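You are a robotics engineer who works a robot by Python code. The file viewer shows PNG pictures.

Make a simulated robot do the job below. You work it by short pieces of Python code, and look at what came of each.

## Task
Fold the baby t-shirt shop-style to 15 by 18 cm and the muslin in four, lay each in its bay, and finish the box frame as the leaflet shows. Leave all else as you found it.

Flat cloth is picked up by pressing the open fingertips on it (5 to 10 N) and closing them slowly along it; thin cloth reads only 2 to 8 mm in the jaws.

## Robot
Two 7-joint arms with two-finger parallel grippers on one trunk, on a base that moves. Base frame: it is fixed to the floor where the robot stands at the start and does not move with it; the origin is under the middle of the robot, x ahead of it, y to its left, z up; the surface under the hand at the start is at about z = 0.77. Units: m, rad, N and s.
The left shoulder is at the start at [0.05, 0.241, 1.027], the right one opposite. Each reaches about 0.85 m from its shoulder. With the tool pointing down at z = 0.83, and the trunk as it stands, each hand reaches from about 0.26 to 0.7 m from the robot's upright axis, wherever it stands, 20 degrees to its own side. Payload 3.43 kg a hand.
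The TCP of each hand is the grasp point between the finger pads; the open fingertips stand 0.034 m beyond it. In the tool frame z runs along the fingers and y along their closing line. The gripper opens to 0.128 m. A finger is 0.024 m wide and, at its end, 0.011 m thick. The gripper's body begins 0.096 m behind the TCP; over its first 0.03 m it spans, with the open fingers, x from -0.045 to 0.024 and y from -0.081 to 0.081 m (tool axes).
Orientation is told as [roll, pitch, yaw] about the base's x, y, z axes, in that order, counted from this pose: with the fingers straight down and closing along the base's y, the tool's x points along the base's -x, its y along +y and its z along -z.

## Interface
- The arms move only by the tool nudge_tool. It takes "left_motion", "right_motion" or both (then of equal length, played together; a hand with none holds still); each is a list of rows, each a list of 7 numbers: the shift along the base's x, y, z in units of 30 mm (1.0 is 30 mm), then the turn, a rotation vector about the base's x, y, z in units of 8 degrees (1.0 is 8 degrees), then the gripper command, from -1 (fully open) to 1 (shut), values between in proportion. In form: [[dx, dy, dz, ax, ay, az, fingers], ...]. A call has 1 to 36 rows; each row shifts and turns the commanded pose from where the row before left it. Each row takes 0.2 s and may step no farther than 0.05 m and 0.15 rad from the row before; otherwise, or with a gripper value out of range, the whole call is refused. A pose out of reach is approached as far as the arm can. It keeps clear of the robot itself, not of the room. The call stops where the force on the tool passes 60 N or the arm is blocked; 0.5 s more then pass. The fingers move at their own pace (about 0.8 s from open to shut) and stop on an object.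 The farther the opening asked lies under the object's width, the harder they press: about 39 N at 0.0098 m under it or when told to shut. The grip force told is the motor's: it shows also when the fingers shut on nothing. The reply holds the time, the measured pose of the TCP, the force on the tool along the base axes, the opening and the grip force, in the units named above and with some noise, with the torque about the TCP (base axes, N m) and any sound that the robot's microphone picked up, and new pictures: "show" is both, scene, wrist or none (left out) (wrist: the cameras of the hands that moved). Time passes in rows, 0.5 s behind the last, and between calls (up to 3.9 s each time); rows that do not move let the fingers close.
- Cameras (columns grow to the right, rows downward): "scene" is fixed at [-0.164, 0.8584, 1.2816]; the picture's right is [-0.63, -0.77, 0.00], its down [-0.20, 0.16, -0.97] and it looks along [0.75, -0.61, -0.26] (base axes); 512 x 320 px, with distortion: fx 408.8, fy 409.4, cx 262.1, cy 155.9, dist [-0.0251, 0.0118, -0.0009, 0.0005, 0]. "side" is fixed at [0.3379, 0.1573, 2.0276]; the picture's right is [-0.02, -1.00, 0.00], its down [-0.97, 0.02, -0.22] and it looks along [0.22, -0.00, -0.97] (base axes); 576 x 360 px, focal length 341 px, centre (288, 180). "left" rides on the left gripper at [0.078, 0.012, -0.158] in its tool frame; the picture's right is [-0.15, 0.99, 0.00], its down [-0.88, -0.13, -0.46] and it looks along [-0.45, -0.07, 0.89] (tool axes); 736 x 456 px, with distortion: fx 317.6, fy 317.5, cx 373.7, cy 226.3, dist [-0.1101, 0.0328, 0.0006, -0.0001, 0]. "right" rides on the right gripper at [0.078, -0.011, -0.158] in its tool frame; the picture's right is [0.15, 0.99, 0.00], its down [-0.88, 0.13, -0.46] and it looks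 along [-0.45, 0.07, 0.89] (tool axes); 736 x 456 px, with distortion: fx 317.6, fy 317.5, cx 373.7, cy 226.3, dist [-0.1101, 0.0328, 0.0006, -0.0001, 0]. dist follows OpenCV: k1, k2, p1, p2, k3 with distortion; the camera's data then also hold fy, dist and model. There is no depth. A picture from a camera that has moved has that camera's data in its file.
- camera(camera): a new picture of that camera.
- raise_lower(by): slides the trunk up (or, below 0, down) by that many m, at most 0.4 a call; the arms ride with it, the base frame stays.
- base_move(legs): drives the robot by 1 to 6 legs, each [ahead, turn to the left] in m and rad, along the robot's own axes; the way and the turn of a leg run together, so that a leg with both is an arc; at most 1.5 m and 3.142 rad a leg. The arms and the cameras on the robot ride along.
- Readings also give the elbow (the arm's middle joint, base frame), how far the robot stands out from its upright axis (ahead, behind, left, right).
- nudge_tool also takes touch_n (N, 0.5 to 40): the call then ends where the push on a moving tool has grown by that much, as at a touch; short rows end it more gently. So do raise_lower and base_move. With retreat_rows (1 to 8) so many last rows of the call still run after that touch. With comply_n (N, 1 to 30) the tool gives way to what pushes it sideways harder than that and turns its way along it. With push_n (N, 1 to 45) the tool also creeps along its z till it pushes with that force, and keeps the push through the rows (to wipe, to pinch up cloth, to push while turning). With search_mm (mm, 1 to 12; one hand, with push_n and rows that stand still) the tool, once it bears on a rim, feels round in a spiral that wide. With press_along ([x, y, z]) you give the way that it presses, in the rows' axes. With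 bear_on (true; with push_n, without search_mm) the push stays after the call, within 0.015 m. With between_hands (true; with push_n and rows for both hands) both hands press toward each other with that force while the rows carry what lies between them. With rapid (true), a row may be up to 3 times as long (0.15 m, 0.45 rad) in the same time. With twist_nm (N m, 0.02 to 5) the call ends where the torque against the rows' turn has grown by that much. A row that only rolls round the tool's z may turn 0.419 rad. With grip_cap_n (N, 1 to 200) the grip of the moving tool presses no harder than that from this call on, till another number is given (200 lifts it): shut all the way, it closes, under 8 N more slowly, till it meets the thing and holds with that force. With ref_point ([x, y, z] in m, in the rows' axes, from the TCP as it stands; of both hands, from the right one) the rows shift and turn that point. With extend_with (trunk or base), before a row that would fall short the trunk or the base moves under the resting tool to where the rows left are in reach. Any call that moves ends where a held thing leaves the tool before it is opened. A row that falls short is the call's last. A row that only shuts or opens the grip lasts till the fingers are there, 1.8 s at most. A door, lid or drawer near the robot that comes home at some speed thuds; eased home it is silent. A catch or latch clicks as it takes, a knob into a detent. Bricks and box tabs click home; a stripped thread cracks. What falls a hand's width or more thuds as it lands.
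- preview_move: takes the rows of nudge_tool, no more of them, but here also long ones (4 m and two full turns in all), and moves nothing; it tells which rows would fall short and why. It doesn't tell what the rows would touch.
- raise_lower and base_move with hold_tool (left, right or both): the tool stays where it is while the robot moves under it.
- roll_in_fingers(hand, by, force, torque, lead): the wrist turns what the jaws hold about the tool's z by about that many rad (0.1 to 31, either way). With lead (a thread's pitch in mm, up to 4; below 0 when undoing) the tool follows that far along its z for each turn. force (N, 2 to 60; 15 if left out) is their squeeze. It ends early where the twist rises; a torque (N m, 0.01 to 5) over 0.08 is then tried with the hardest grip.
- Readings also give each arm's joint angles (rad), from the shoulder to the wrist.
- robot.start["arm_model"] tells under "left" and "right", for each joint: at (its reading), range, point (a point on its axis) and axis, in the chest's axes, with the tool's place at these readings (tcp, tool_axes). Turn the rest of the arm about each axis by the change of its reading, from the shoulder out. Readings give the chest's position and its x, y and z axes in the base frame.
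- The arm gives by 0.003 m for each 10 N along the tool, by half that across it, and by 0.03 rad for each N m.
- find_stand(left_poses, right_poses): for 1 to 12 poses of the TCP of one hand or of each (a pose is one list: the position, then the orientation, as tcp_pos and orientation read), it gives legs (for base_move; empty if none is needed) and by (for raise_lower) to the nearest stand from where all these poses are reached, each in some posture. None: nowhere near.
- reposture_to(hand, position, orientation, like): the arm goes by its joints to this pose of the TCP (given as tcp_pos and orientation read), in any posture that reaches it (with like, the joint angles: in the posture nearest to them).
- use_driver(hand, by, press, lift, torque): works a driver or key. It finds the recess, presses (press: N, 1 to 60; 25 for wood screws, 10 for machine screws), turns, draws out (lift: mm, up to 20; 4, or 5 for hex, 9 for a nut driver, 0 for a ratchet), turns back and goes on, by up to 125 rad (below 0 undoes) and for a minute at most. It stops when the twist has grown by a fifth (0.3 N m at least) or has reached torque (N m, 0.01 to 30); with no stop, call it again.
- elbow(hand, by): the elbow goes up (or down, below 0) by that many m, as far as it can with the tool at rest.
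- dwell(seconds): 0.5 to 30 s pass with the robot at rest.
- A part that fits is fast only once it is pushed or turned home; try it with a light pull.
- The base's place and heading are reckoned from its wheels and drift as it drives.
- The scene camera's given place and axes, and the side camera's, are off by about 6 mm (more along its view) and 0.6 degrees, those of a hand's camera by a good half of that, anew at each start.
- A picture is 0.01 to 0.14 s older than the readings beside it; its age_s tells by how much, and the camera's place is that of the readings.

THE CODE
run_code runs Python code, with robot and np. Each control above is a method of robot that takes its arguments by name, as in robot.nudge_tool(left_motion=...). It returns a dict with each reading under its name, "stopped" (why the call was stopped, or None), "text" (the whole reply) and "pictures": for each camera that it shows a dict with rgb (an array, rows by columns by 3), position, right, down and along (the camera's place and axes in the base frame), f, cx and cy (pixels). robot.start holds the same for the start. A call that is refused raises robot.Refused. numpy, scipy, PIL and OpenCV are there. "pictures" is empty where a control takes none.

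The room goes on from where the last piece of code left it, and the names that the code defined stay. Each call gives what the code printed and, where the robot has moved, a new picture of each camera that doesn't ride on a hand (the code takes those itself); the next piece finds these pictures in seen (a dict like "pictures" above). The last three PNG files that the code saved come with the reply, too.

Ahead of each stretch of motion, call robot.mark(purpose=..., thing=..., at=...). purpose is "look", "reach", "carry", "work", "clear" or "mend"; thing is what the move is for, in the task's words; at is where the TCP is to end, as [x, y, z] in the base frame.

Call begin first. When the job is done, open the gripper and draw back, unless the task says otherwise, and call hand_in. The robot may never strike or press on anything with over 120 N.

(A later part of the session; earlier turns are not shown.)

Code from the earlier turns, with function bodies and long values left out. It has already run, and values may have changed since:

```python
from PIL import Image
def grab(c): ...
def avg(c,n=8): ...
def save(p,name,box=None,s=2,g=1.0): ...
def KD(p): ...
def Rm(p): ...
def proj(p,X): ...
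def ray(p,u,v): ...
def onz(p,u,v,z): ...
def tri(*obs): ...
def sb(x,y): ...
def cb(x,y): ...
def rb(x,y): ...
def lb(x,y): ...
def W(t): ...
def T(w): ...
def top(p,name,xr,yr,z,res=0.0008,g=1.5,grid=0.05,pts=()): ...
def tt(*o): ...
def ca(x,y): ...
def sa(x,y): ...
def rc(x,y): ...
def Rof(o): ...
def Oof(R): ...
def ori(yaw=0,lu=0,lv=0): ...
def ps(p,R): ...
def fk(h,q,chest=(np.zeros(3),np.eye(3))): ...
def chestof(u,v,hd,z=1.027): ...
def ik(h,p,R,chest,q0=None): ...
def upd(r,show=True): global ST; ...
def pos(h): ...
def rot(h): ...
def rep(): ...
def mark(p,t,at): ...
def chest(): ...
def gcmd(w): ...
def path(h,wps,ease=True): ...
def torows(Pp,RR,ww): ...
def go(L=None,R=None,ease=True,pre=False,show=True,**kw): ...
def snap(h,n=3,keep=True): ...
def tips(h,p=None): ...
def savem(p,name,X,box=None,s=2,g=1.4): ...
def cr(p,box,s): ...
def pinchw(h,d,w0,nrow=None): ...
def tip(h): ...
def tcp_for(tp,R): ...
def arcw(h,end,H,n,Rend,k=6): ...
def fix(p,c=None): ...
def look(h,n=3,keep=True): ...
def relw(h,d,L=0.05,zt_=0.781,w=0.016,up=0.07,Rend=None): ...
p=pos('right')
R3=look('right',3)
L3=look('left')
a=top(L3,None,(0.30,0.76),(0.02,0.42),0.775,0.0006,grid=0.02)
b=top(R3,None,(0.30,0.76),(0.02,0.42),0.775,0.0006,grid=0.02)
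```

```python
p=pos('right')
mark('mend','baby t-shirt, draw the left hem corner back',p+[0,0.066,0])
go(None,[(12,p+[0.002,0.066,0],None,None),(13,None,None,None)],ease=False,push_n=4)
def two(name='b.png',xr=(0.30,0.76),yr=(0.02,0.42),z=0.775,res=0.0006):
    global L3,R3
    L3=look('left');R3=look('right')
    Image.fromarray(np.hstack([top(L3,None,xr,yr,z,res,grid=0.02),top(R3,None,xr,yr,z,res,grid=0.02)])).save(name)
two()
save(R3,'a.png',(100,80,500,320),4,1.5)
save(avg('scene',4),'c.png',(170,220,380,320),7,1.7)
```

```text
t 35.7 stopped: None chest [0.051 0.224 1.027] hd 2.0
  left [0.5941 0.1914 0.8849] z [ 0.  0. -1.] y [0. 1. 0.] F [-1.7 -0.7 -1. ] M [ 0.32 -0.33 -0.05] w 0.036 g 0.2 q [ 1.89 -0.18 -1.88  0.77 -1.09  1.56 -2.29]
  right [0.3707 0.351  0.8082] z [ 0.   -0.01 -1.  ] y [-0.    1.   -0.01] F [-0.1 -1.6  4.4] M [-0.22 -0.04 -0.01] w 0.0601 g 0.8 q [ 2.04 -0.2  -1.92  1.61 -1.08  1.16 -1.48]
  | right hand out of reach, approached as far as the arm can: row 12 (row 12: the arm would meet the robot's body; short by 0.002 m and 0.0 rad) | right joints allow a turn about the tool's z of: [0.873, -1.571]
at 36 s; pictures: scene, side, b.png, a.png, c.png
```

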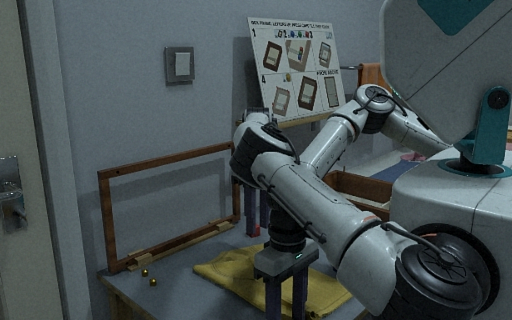

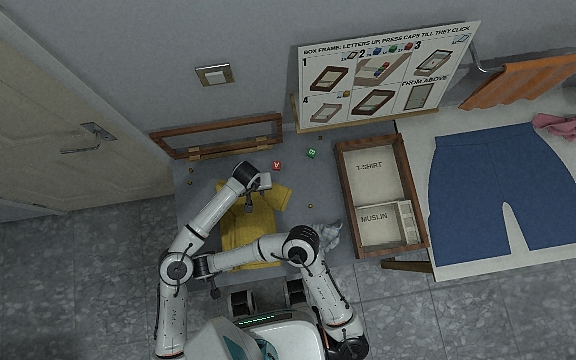

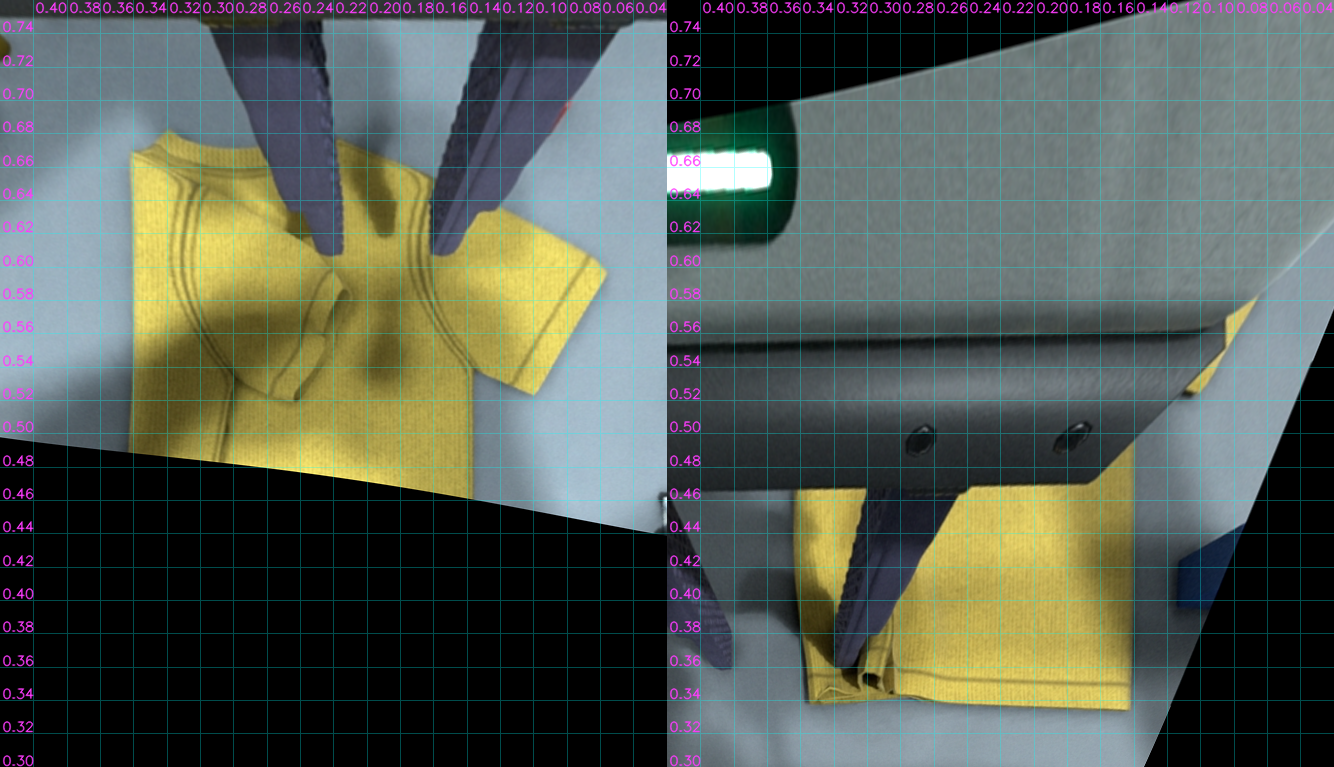

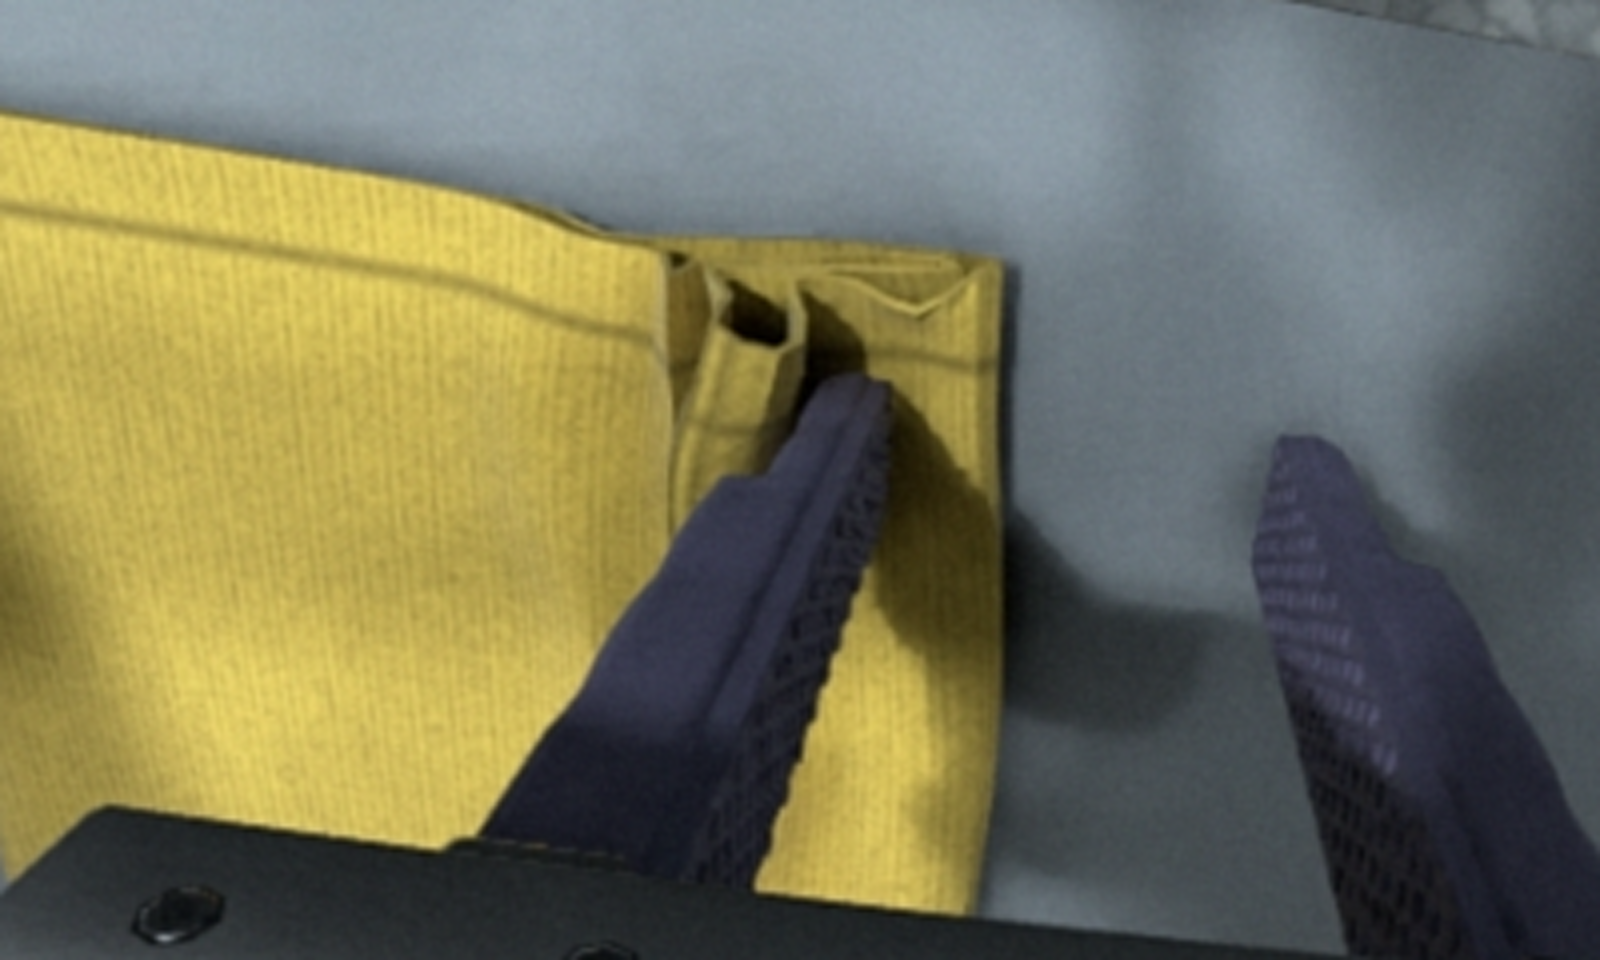

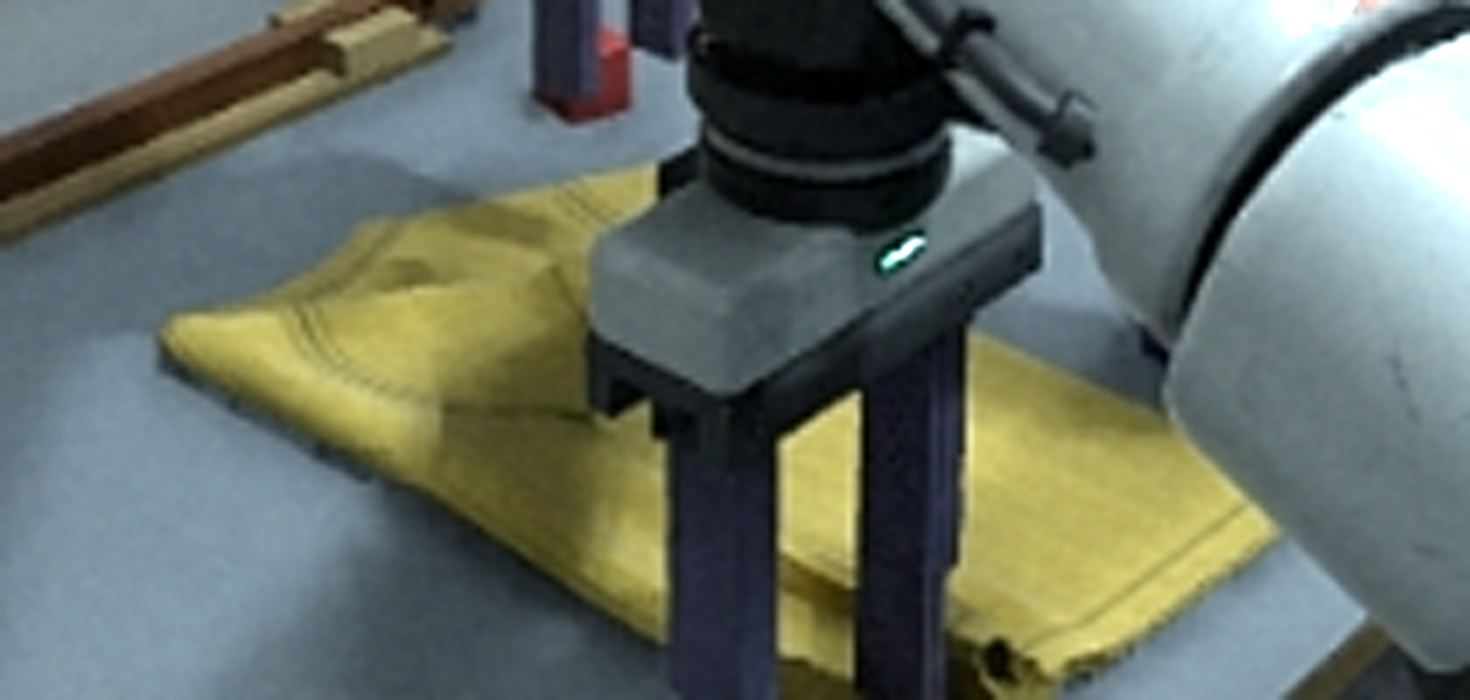

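```python
p=pos('right')
Rw=[(2,p+[0,0,0.011],None,None),(7,p+[0,-0.035,0.012],None,None),(10,p+[0,-0.09,0.06],None,0.05),(15,(0.41,0.08,0.90),None,0.03),(21,(0.56,0.06,0.88),None,0.026),(26,(0.592,0.082,0.825),ori(),None)]
Lw=[(7,(0.57,0.25,0.895),None,None),(14,(0.50,0.33,0.90),None,0.026),(20,(0.385,0.27,0.885),None,None),(26,(0.36,0.16,0.83),ori(),None)]
if 'every' in go(Lw,Rw,pre=True):
    mark('reach','baby t-shirt, right sleeve and hem corner',(0.592,0.082,0.807))
    go(Lw,Rw)
    two('a.png',(0.30,0.72),(0.0,0.38),0.773,0.0005)
    save(L3,'b.png',None,2,1.5)
    save(avg('scene',4),'c.png',(170,220,380,320),7,1.7)
```

```text
preview: every row is in reach
t 41.6 stopped: None chest [0.052 0.224 1.027] hd 2.0
  left [0.3614 0.1594 0.8298] z [ 0.  0. -1.] y [0. 1. 0.] F [-3.  -1.7 -0.5] M [ 0.35 -0.57  0.14] w 0.0259 g 0.0 q [ 2.08 -0.06 -1.86  1.8  -1.11  1.18 -1.49]
  right [0.5914 0.0827 0.8228] z [-0.    0.01 -1.  ] y [-0.    1.    0.01] F [-0.2 -1.2  1.8] M [ 0.25 -0.17  0.  ] w 0.0266 g 0.0 q [ 1.93  0.47 -2.04  1.4  -1.18  1.34 -2.3 ]
  | left joints allow a turn about the tool's z of: [1.571, -2.618] | right joints allow a turn about the tool's z of: [5.411, -0.698]
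at 42 s; pictures: scene, side, a.png, b.png, c.png
```

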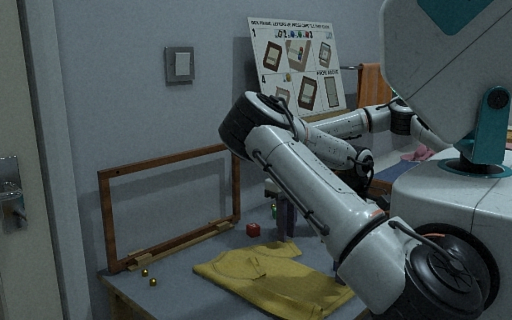

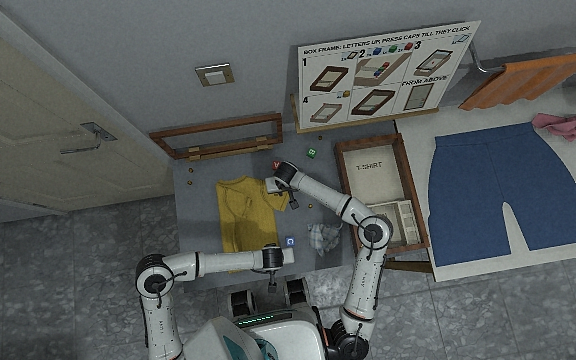

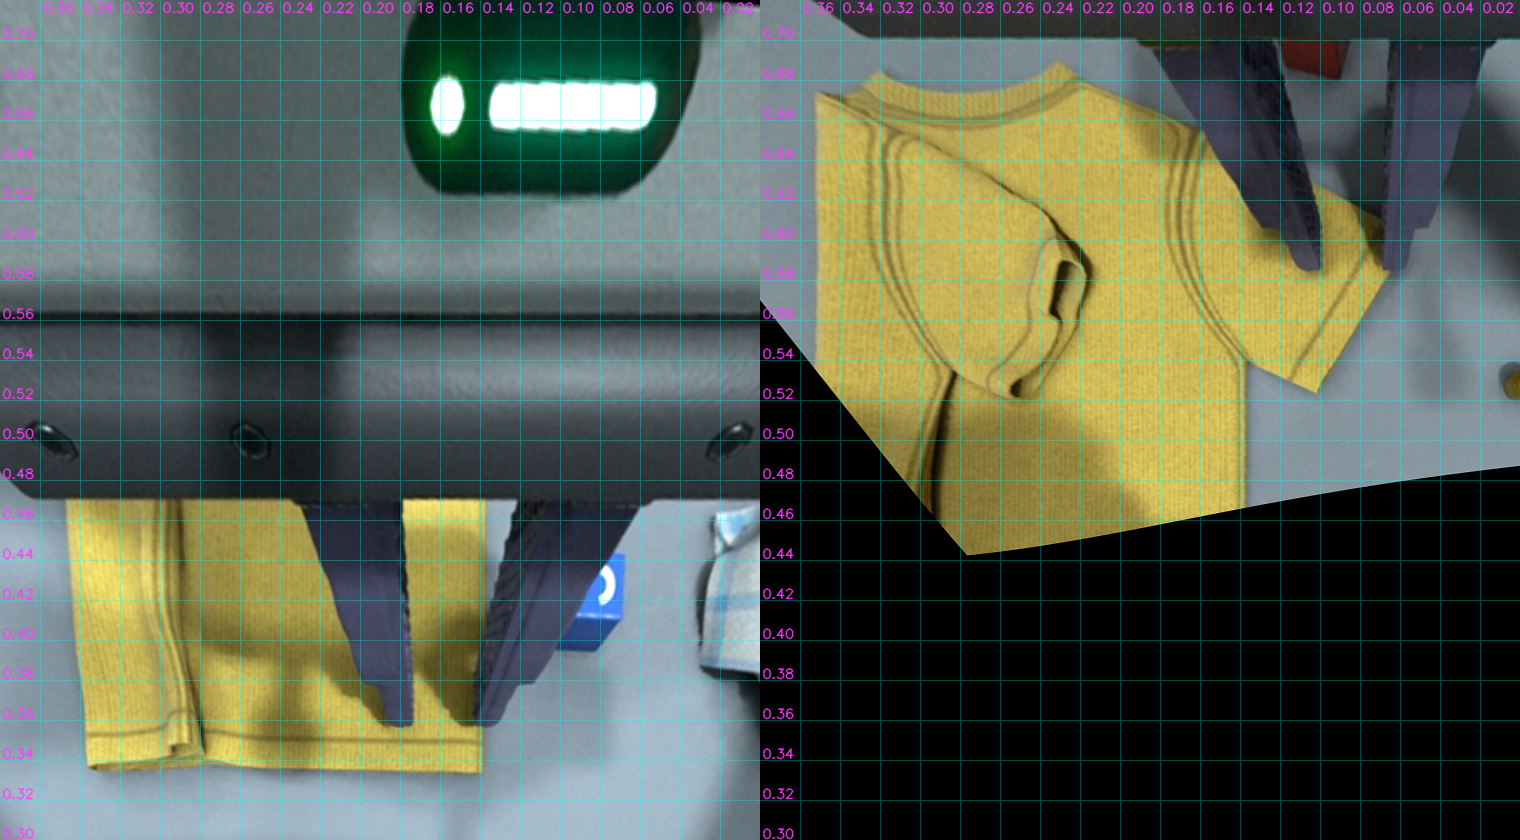

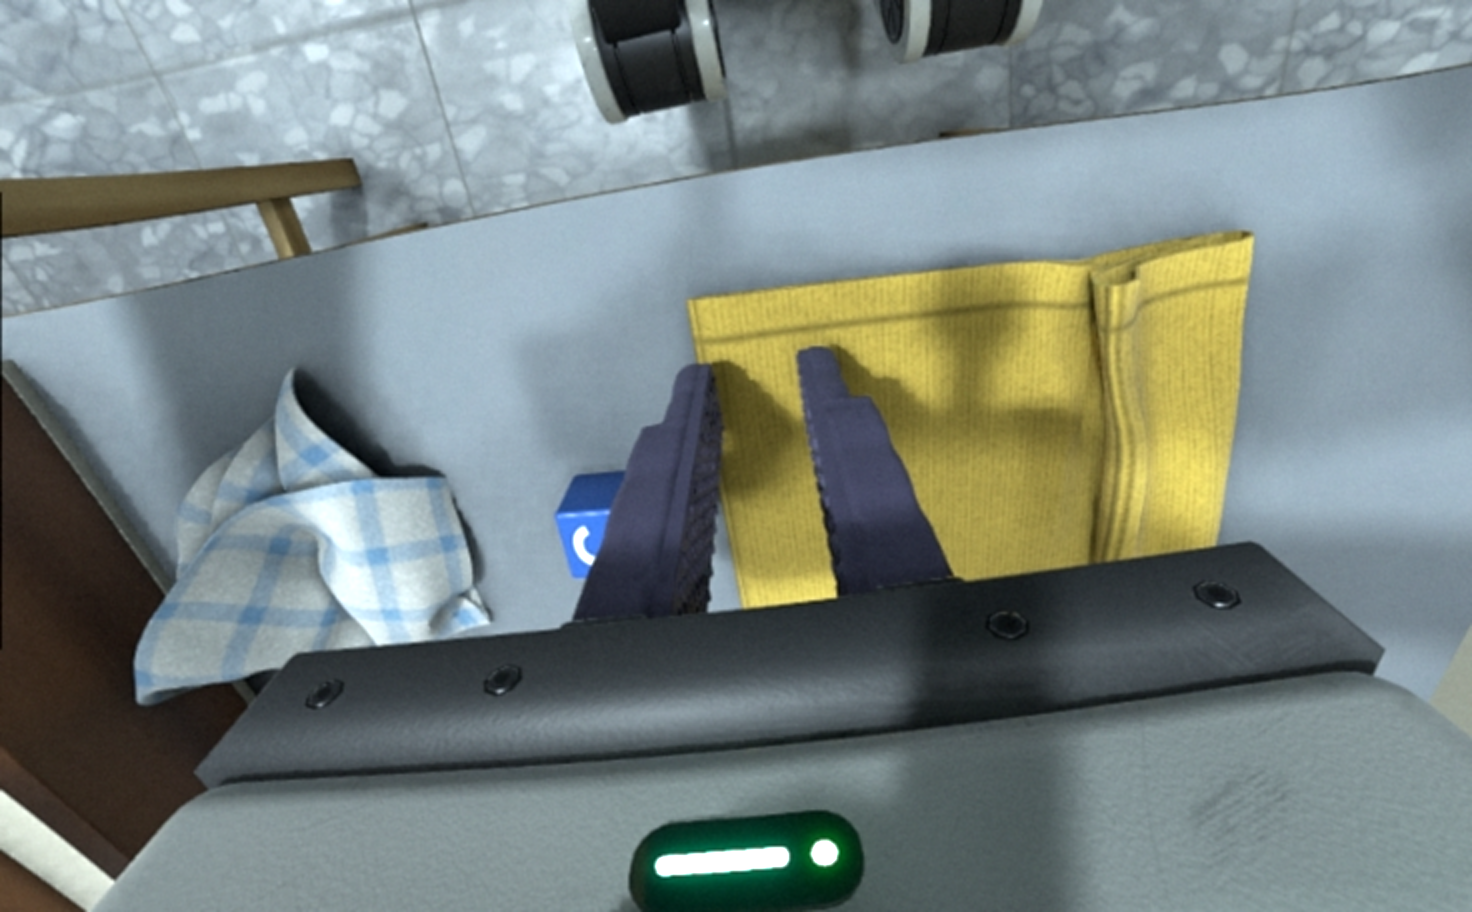

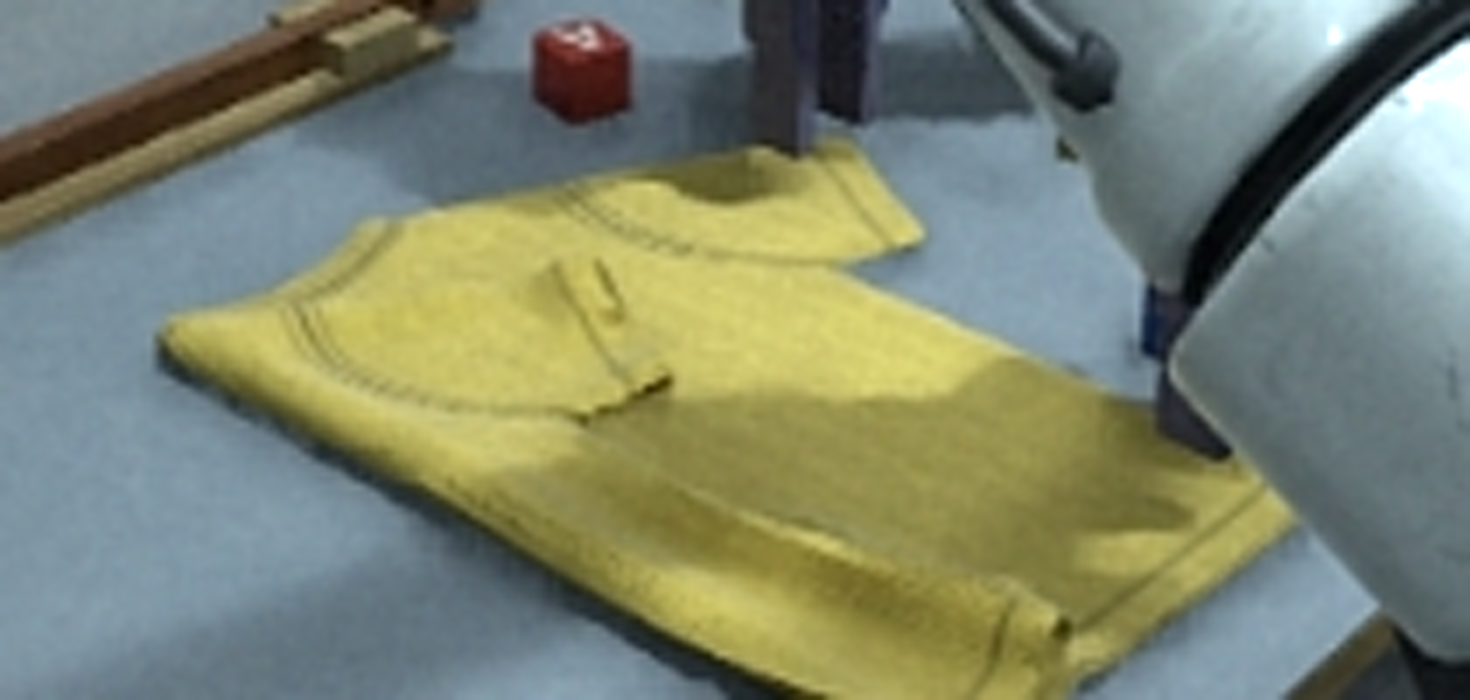

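```python
mark('work','baby t-shirt, pinch the right side',(0.592,0.095,0.807))
go([(4,(0.358,0.158,0.8095),ori(),None)],[(4,(0.592,0.085,0.8095),ori(),None)],show=False)
go([(3,None,None,None)],[(3,None,None,None)],ease=False,push_n=7)
go(pinchw('left',(0,1,0),0.026),pinchw('right',(0,1,0),0.026),ease=False,push_n=7)
L3=look('left',keep=False);R3=look('right',keep=False)
save(L3,'a.png',(200,40,560,300),3,1.5)
save(R3,'b.png',(200,40,560,300),3,1.5)
```

```text
t 43.8 stopped: None chest [0.051 0.224 1.027] hd 2.0
  left [0.3573 0.1579 0.8064] z [ 0.  0. -1.] y [0. 1. 0.] F [-1.7  0.3  5.7] M [ 0.17 -0.22  0.05] w 0.0259 g 0.0 q [ 2.05 -0.08 -1.9   1.81 -1.16  1.13 -1.46]
  right [0.5928 0.0848 0.8075] z [-0.  0. -1.] y [ 0.01  1.   -0.  ] F [ 0.7 -1.8  4.7] M [ 0.16  0.03 -0.07] w 0.0266 g 0.4 q [ 1.9   0.45 -2.05  1.4  -1.2   1.32 -2.28]
  | left joints allow a turn about the tool's z of: [1.571, -2.094] | right joints allow a turn about the tool's z of: [5.411, -0.698]
t 45.4 stopped: None chest [0.051 0.224 1.027] hd 2.0
  left [0.3576 0.1664 0.8064] z [ 0.   -0.01 -1.  ] y [ 0.    1.   -0.01] F [-2.8 -3.5  7. ] M [ 0.02 -0.7  -0.01] w 0.0043 g 9.2 q [ 2.05 -0.04 -1.91  1.85 -1.17  1.12 -1.46]
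  right [0.5926 0.0946 0.8071] z [ 0. -0. -1.] y [ 0.01  1.   -0.  ] F [ 1.1 -4.   6.8] M [ 0.12  0.41 -0.12] w 0.0011 g 38.9 q [ 1.9   0.43 -2.05  1.39 -1.21  1.31 -2.26]
  | left joints allow a turn about the tool's z of: [1.571, -2.269] | right joints allow a turn about the tool's z of: [5.411, -0.698]
at 45 s; pictures: scene, side, a.png, b.png
```

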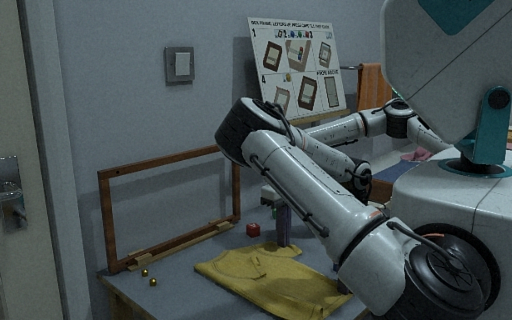

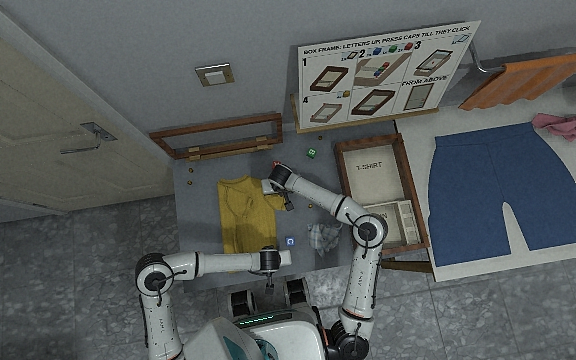

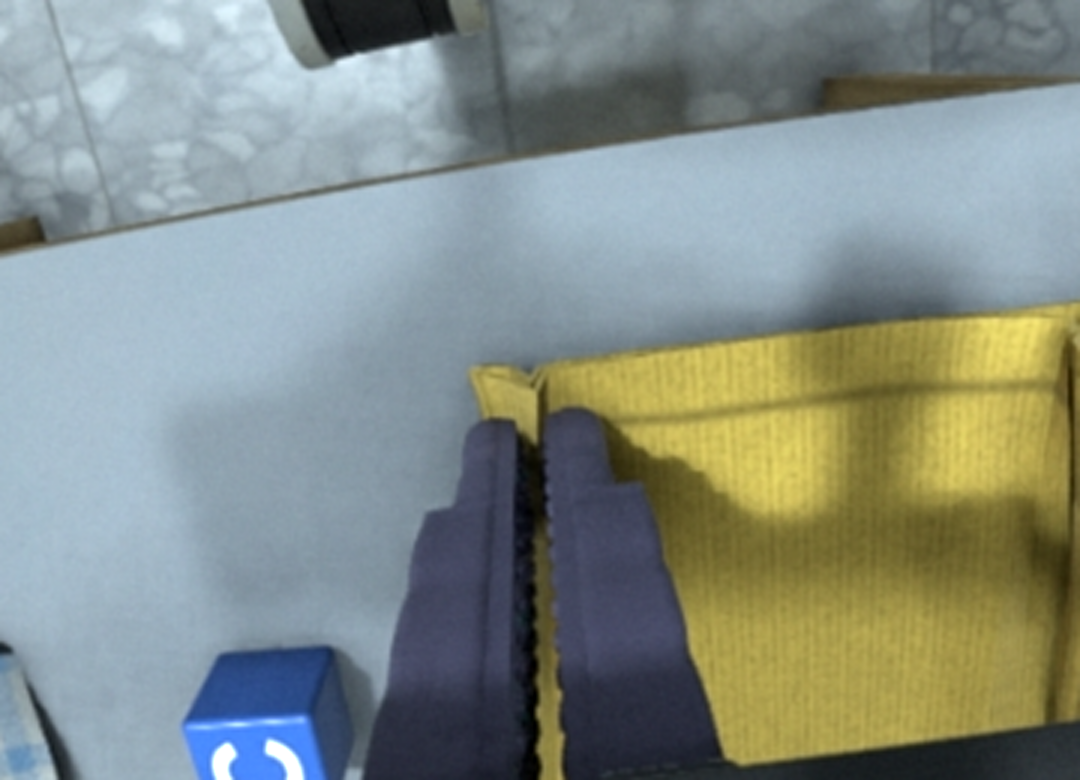

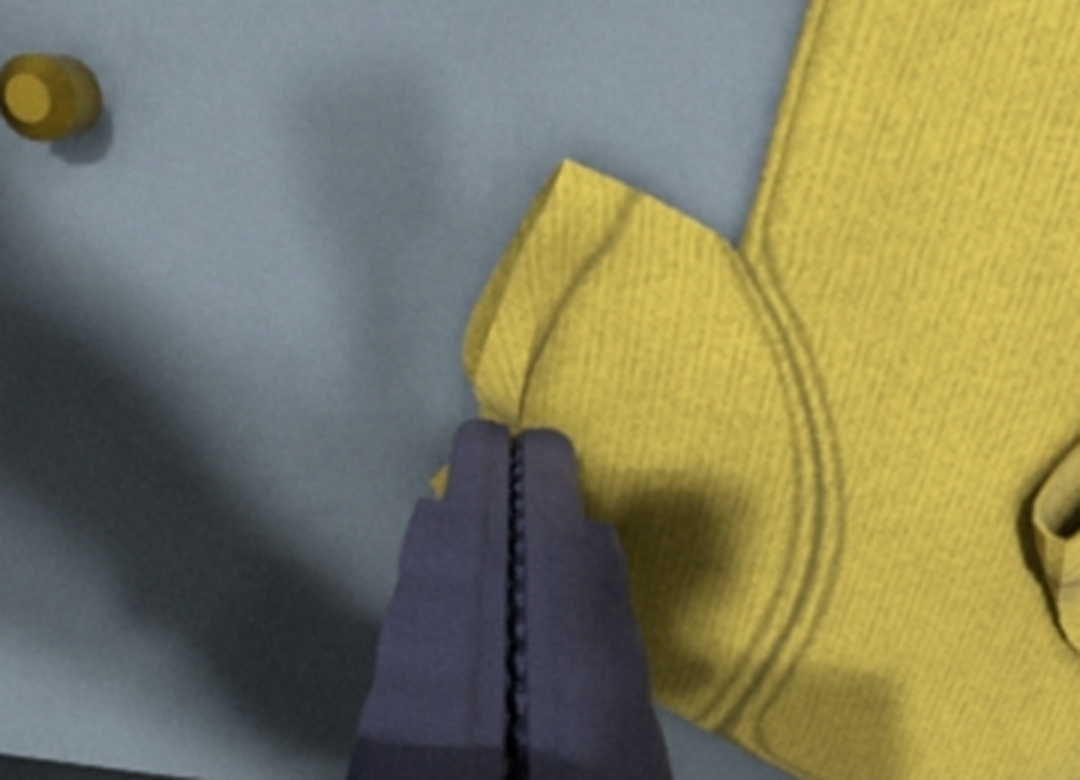

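```python
Lw=arcw('left',(0.358,0.2155,0.787),0.018,18,ori(0,0,-35))
Rw=arcw('right',(0.593,0.2875,0.793),0.068,18,ori(0,0,-15))
if 'every' in go(Lw,Rw,ease=False,pre=True):
    mark('work','baby t-shirt, fold the right side',Rw[-1][1])
    go(Lw[:6],Rw[:6],ease=False)
    L3=look('left',keep=False);R3=look('right',keep=False)
    save(L3,'a.png',(200,40,560,300),3,1.5)
    save(R3,'b.png',(200,40,560,300),3,1.5)
    save(avg('scene',4),'c.png',(170,200,380,320),7,1.7)
```

```text
preview: right hand would fall short: row 15, 16, 17, 18 (row 15: the arm would meet the robot's body; short by 0.013 m and 0.017 rad; no clear posture reaches the last pose from here; it does with the base 0.1 m ahead and 0.0 to the left; it does with the tool turned by [0.209, -0.157, 0.052] rad about the base axes; with extend_with the robot looks for a place from which the rows are in reach)
at 45 s; pictures: scene, side
```

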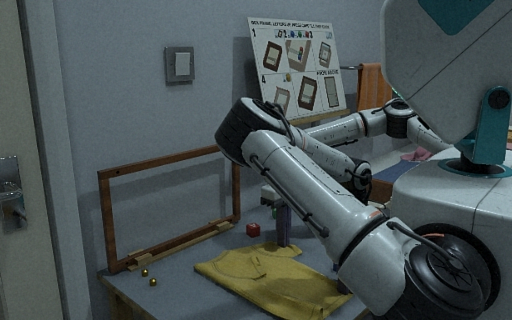

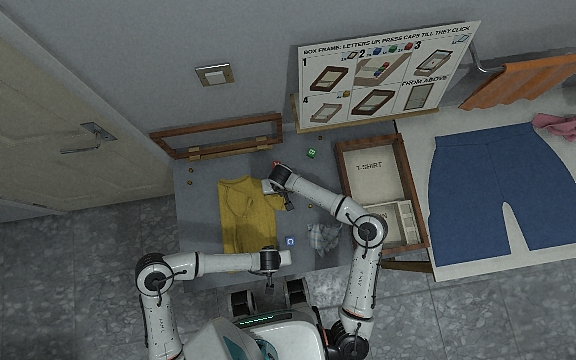

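```python
for lu,lv in[(10,-12),(12,-6),(12,0)]:
    Rw=arcw('right',(0.593,0.2875,0.794),0.068,18,ori(0,lu,lv))
    if 'every' in go(Lw,Rw,ease=False,pre=True):
        mark('work','baby t-shirt, fold the right side',Rw[-1][1])
        go(Lw[:6],Rw[:6],ease=False)
        L3=look('left',keep=False);R3=look('right',keep=False)
        save(L3,'a.png',(200,40,560,300),3,1.5)
        save(R3,'b.png',(200,40,560,300),3,1.5)
        save(avg('scene',4),'c.png',(170,200,380,320),7,1.7)
        break
```

```text
preview: every row is in reach
t 47.0 stopped: None chest [0.052 0.224 1.027] hd 2.0
  left [0.3572 0.1859 0.8208] z [ 0.   -0.18 -0.98] y [-0.    0.98 -0.18] F [-2.3  0.5 -1.1] M [-0.01 -0.5   0.08] w 0.0043 g 9.0 q [ 2.05  0.16 -1.9   2.03 -1.24  0.99 -1.45]
  right [0.5907 0.1428 0.8651] z [ 0.05 -0.06 -1.  ] y [ 0.01  1.   -0.06] F [ 0.6 -0.3  0.3] M [-0.03  0.13  0.04] w 0.0011 g 39.3 q [ 1.99  0.29 -1.99  1.33 -1.18  1.43 -2.17]
  | left joints allow a turn about the tool's z of: [1.571, -4.363] | right joints allow a turn about the tool's z of: [5.411, -0.873]
at 47 s; pictures: scene, side, a.png, b.png, c.png
```

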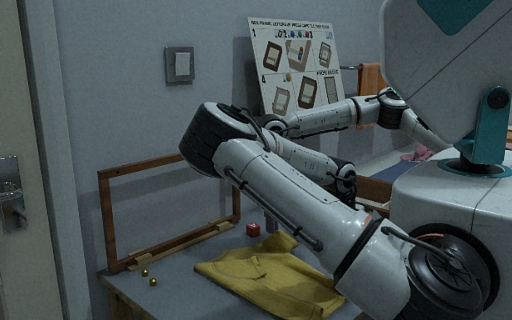

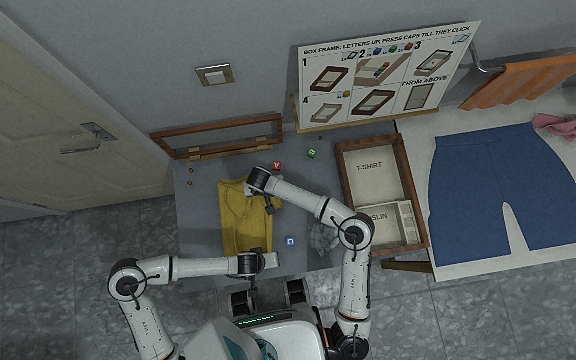

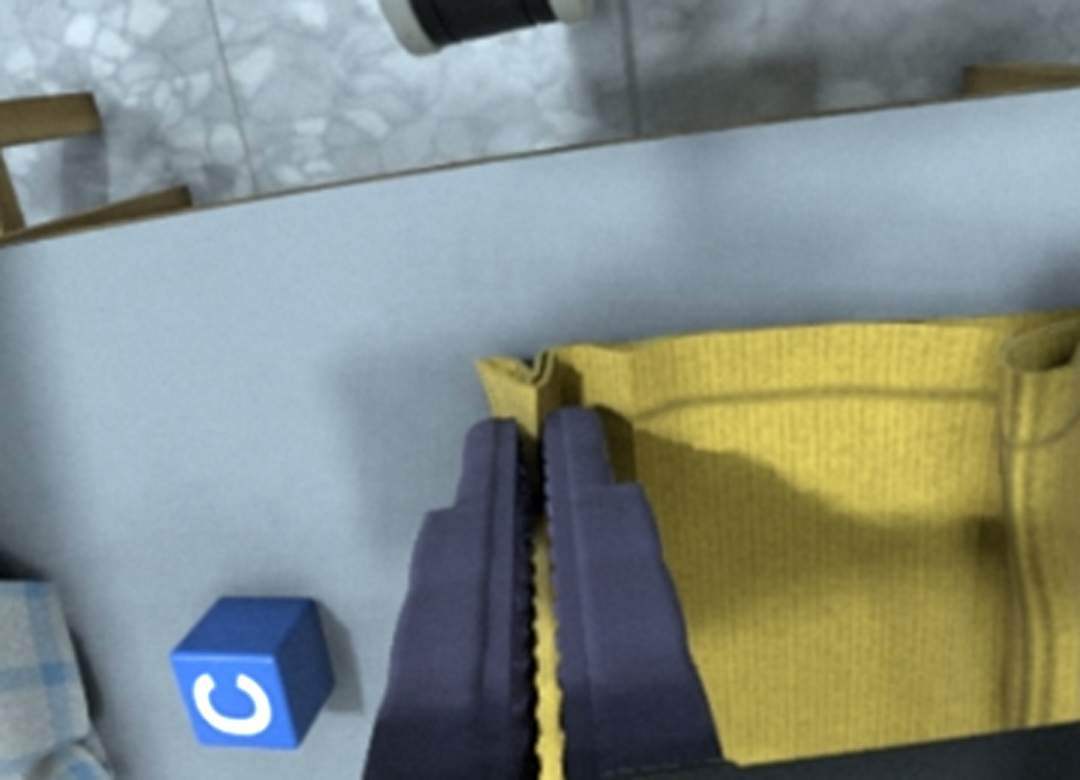

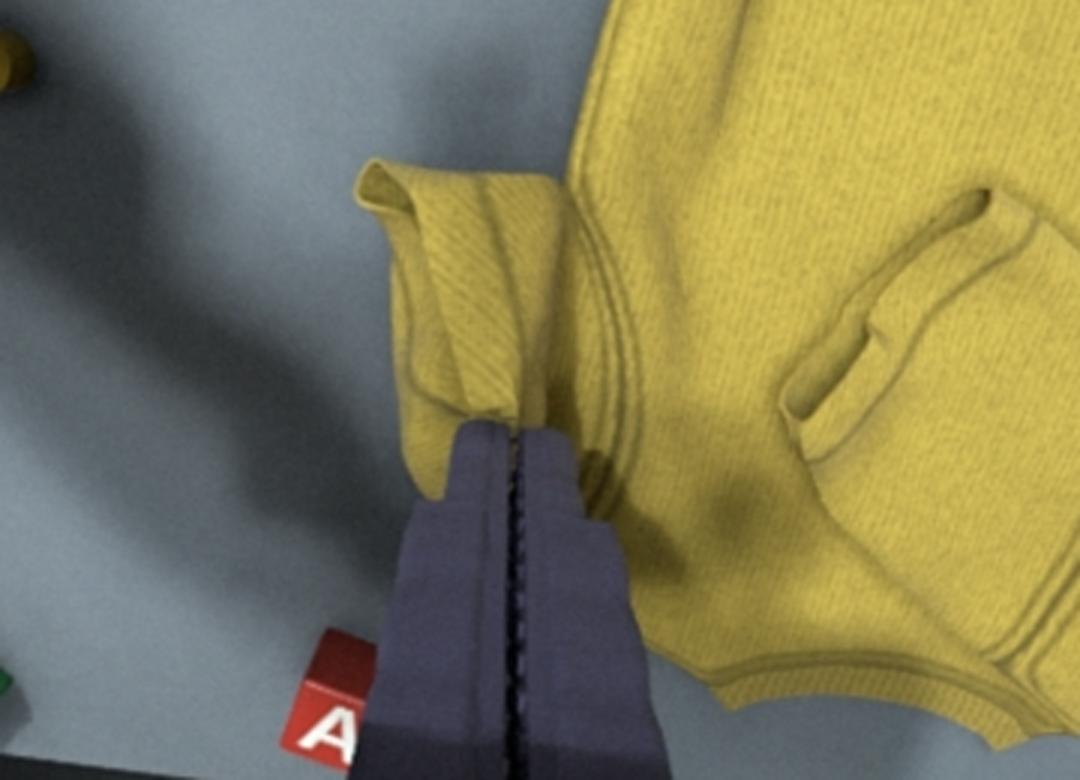

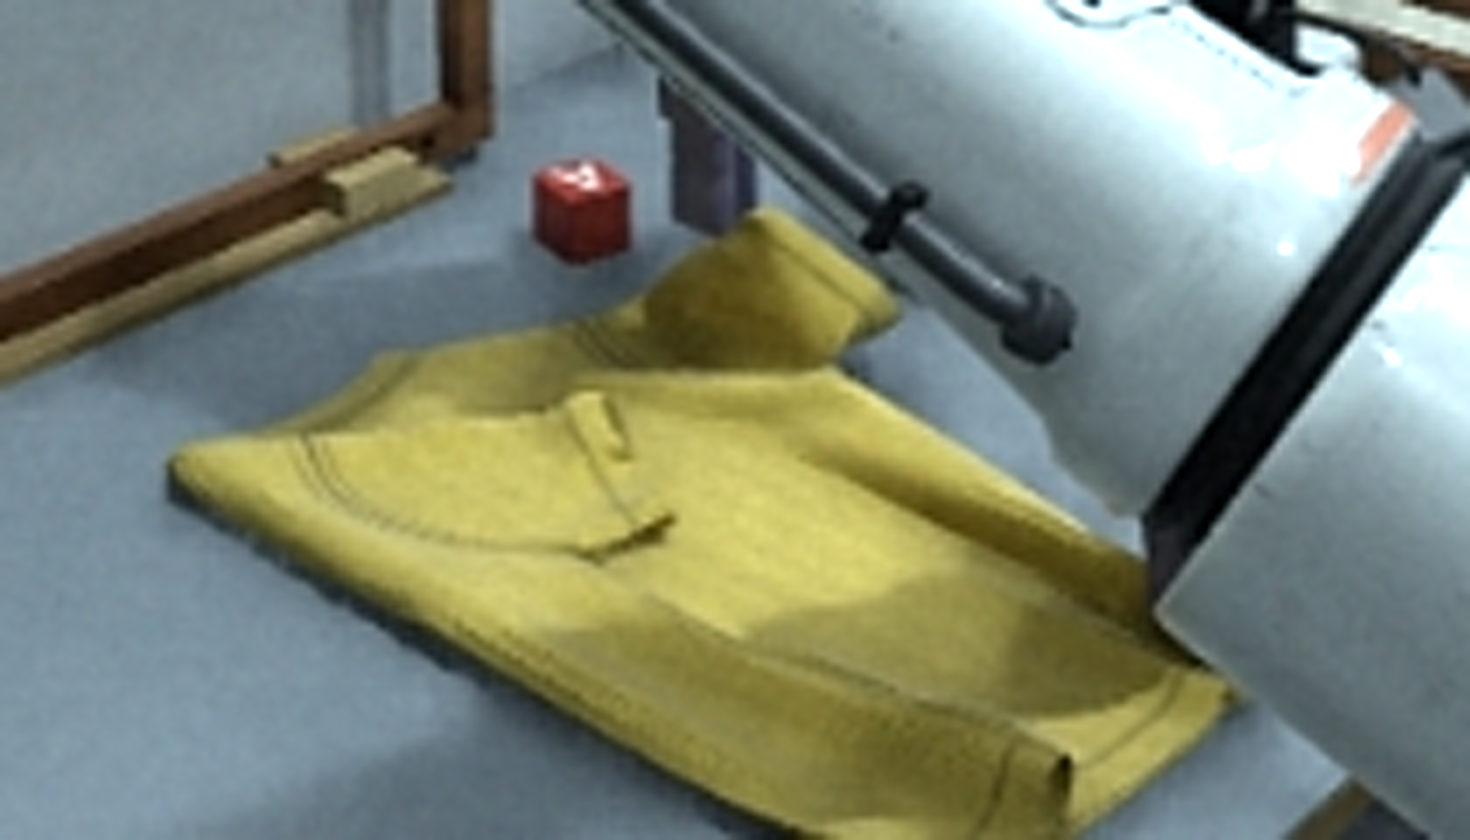

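```python
def rest(w,k): return [(a-k,b-np.array([0,0,0.003]),c,d) for a,b,c,d in w[k:]]
go(rest(Lw,6),rest(Rw,6),ease=False)
two('a.png',(0.30,0.72),(0.05,0.40),0.777,0.0005)
save(L3,'b.png',(200,40,620,320),3,1.5)
save(avg('scene',4),'c.png',(170,220,380,320),7,1.7)
print(tip('left'),tip('right'))
```

```text
t 50.0 stopped: None chest [0.052 0.224 1.027] hd 2.0
  left [0.359  0.2355 0.8118] z [-0.   -0.57 -0.82] y [-0.    0.82 -0.57] F [-2.8  0.4  0.9] M [ 0.01 -0.72  0.41] w 0.0043 g 9.0 q [ 1.9   0.67 -1.99  2.31 -1.48  0.63 -1.63]
  right [0.5873 0.2944 0.8231] z [ 0.18 -0.21 -0.96] y [ 0.01  0.98 -0.21] F [ 1.2 -1.4 -0.4] M [0.01 0.28 0.07] w 0.0011 g 39.5 q [ 1.87 -0.26 -2.04  0.92 -1.25  1.45 -2.02]
  | left joints allow a turn about the tool's z of: [1.396, -6.283] | right joints allow a turn about the tool's z of: [1.396, -0.873]
[0.35890975 0.21604333 0.78395151] [0.59335438 0.28736312 0.79038173]
at 50 s; pictures: scene, side, a.png, b.png, c.png
```

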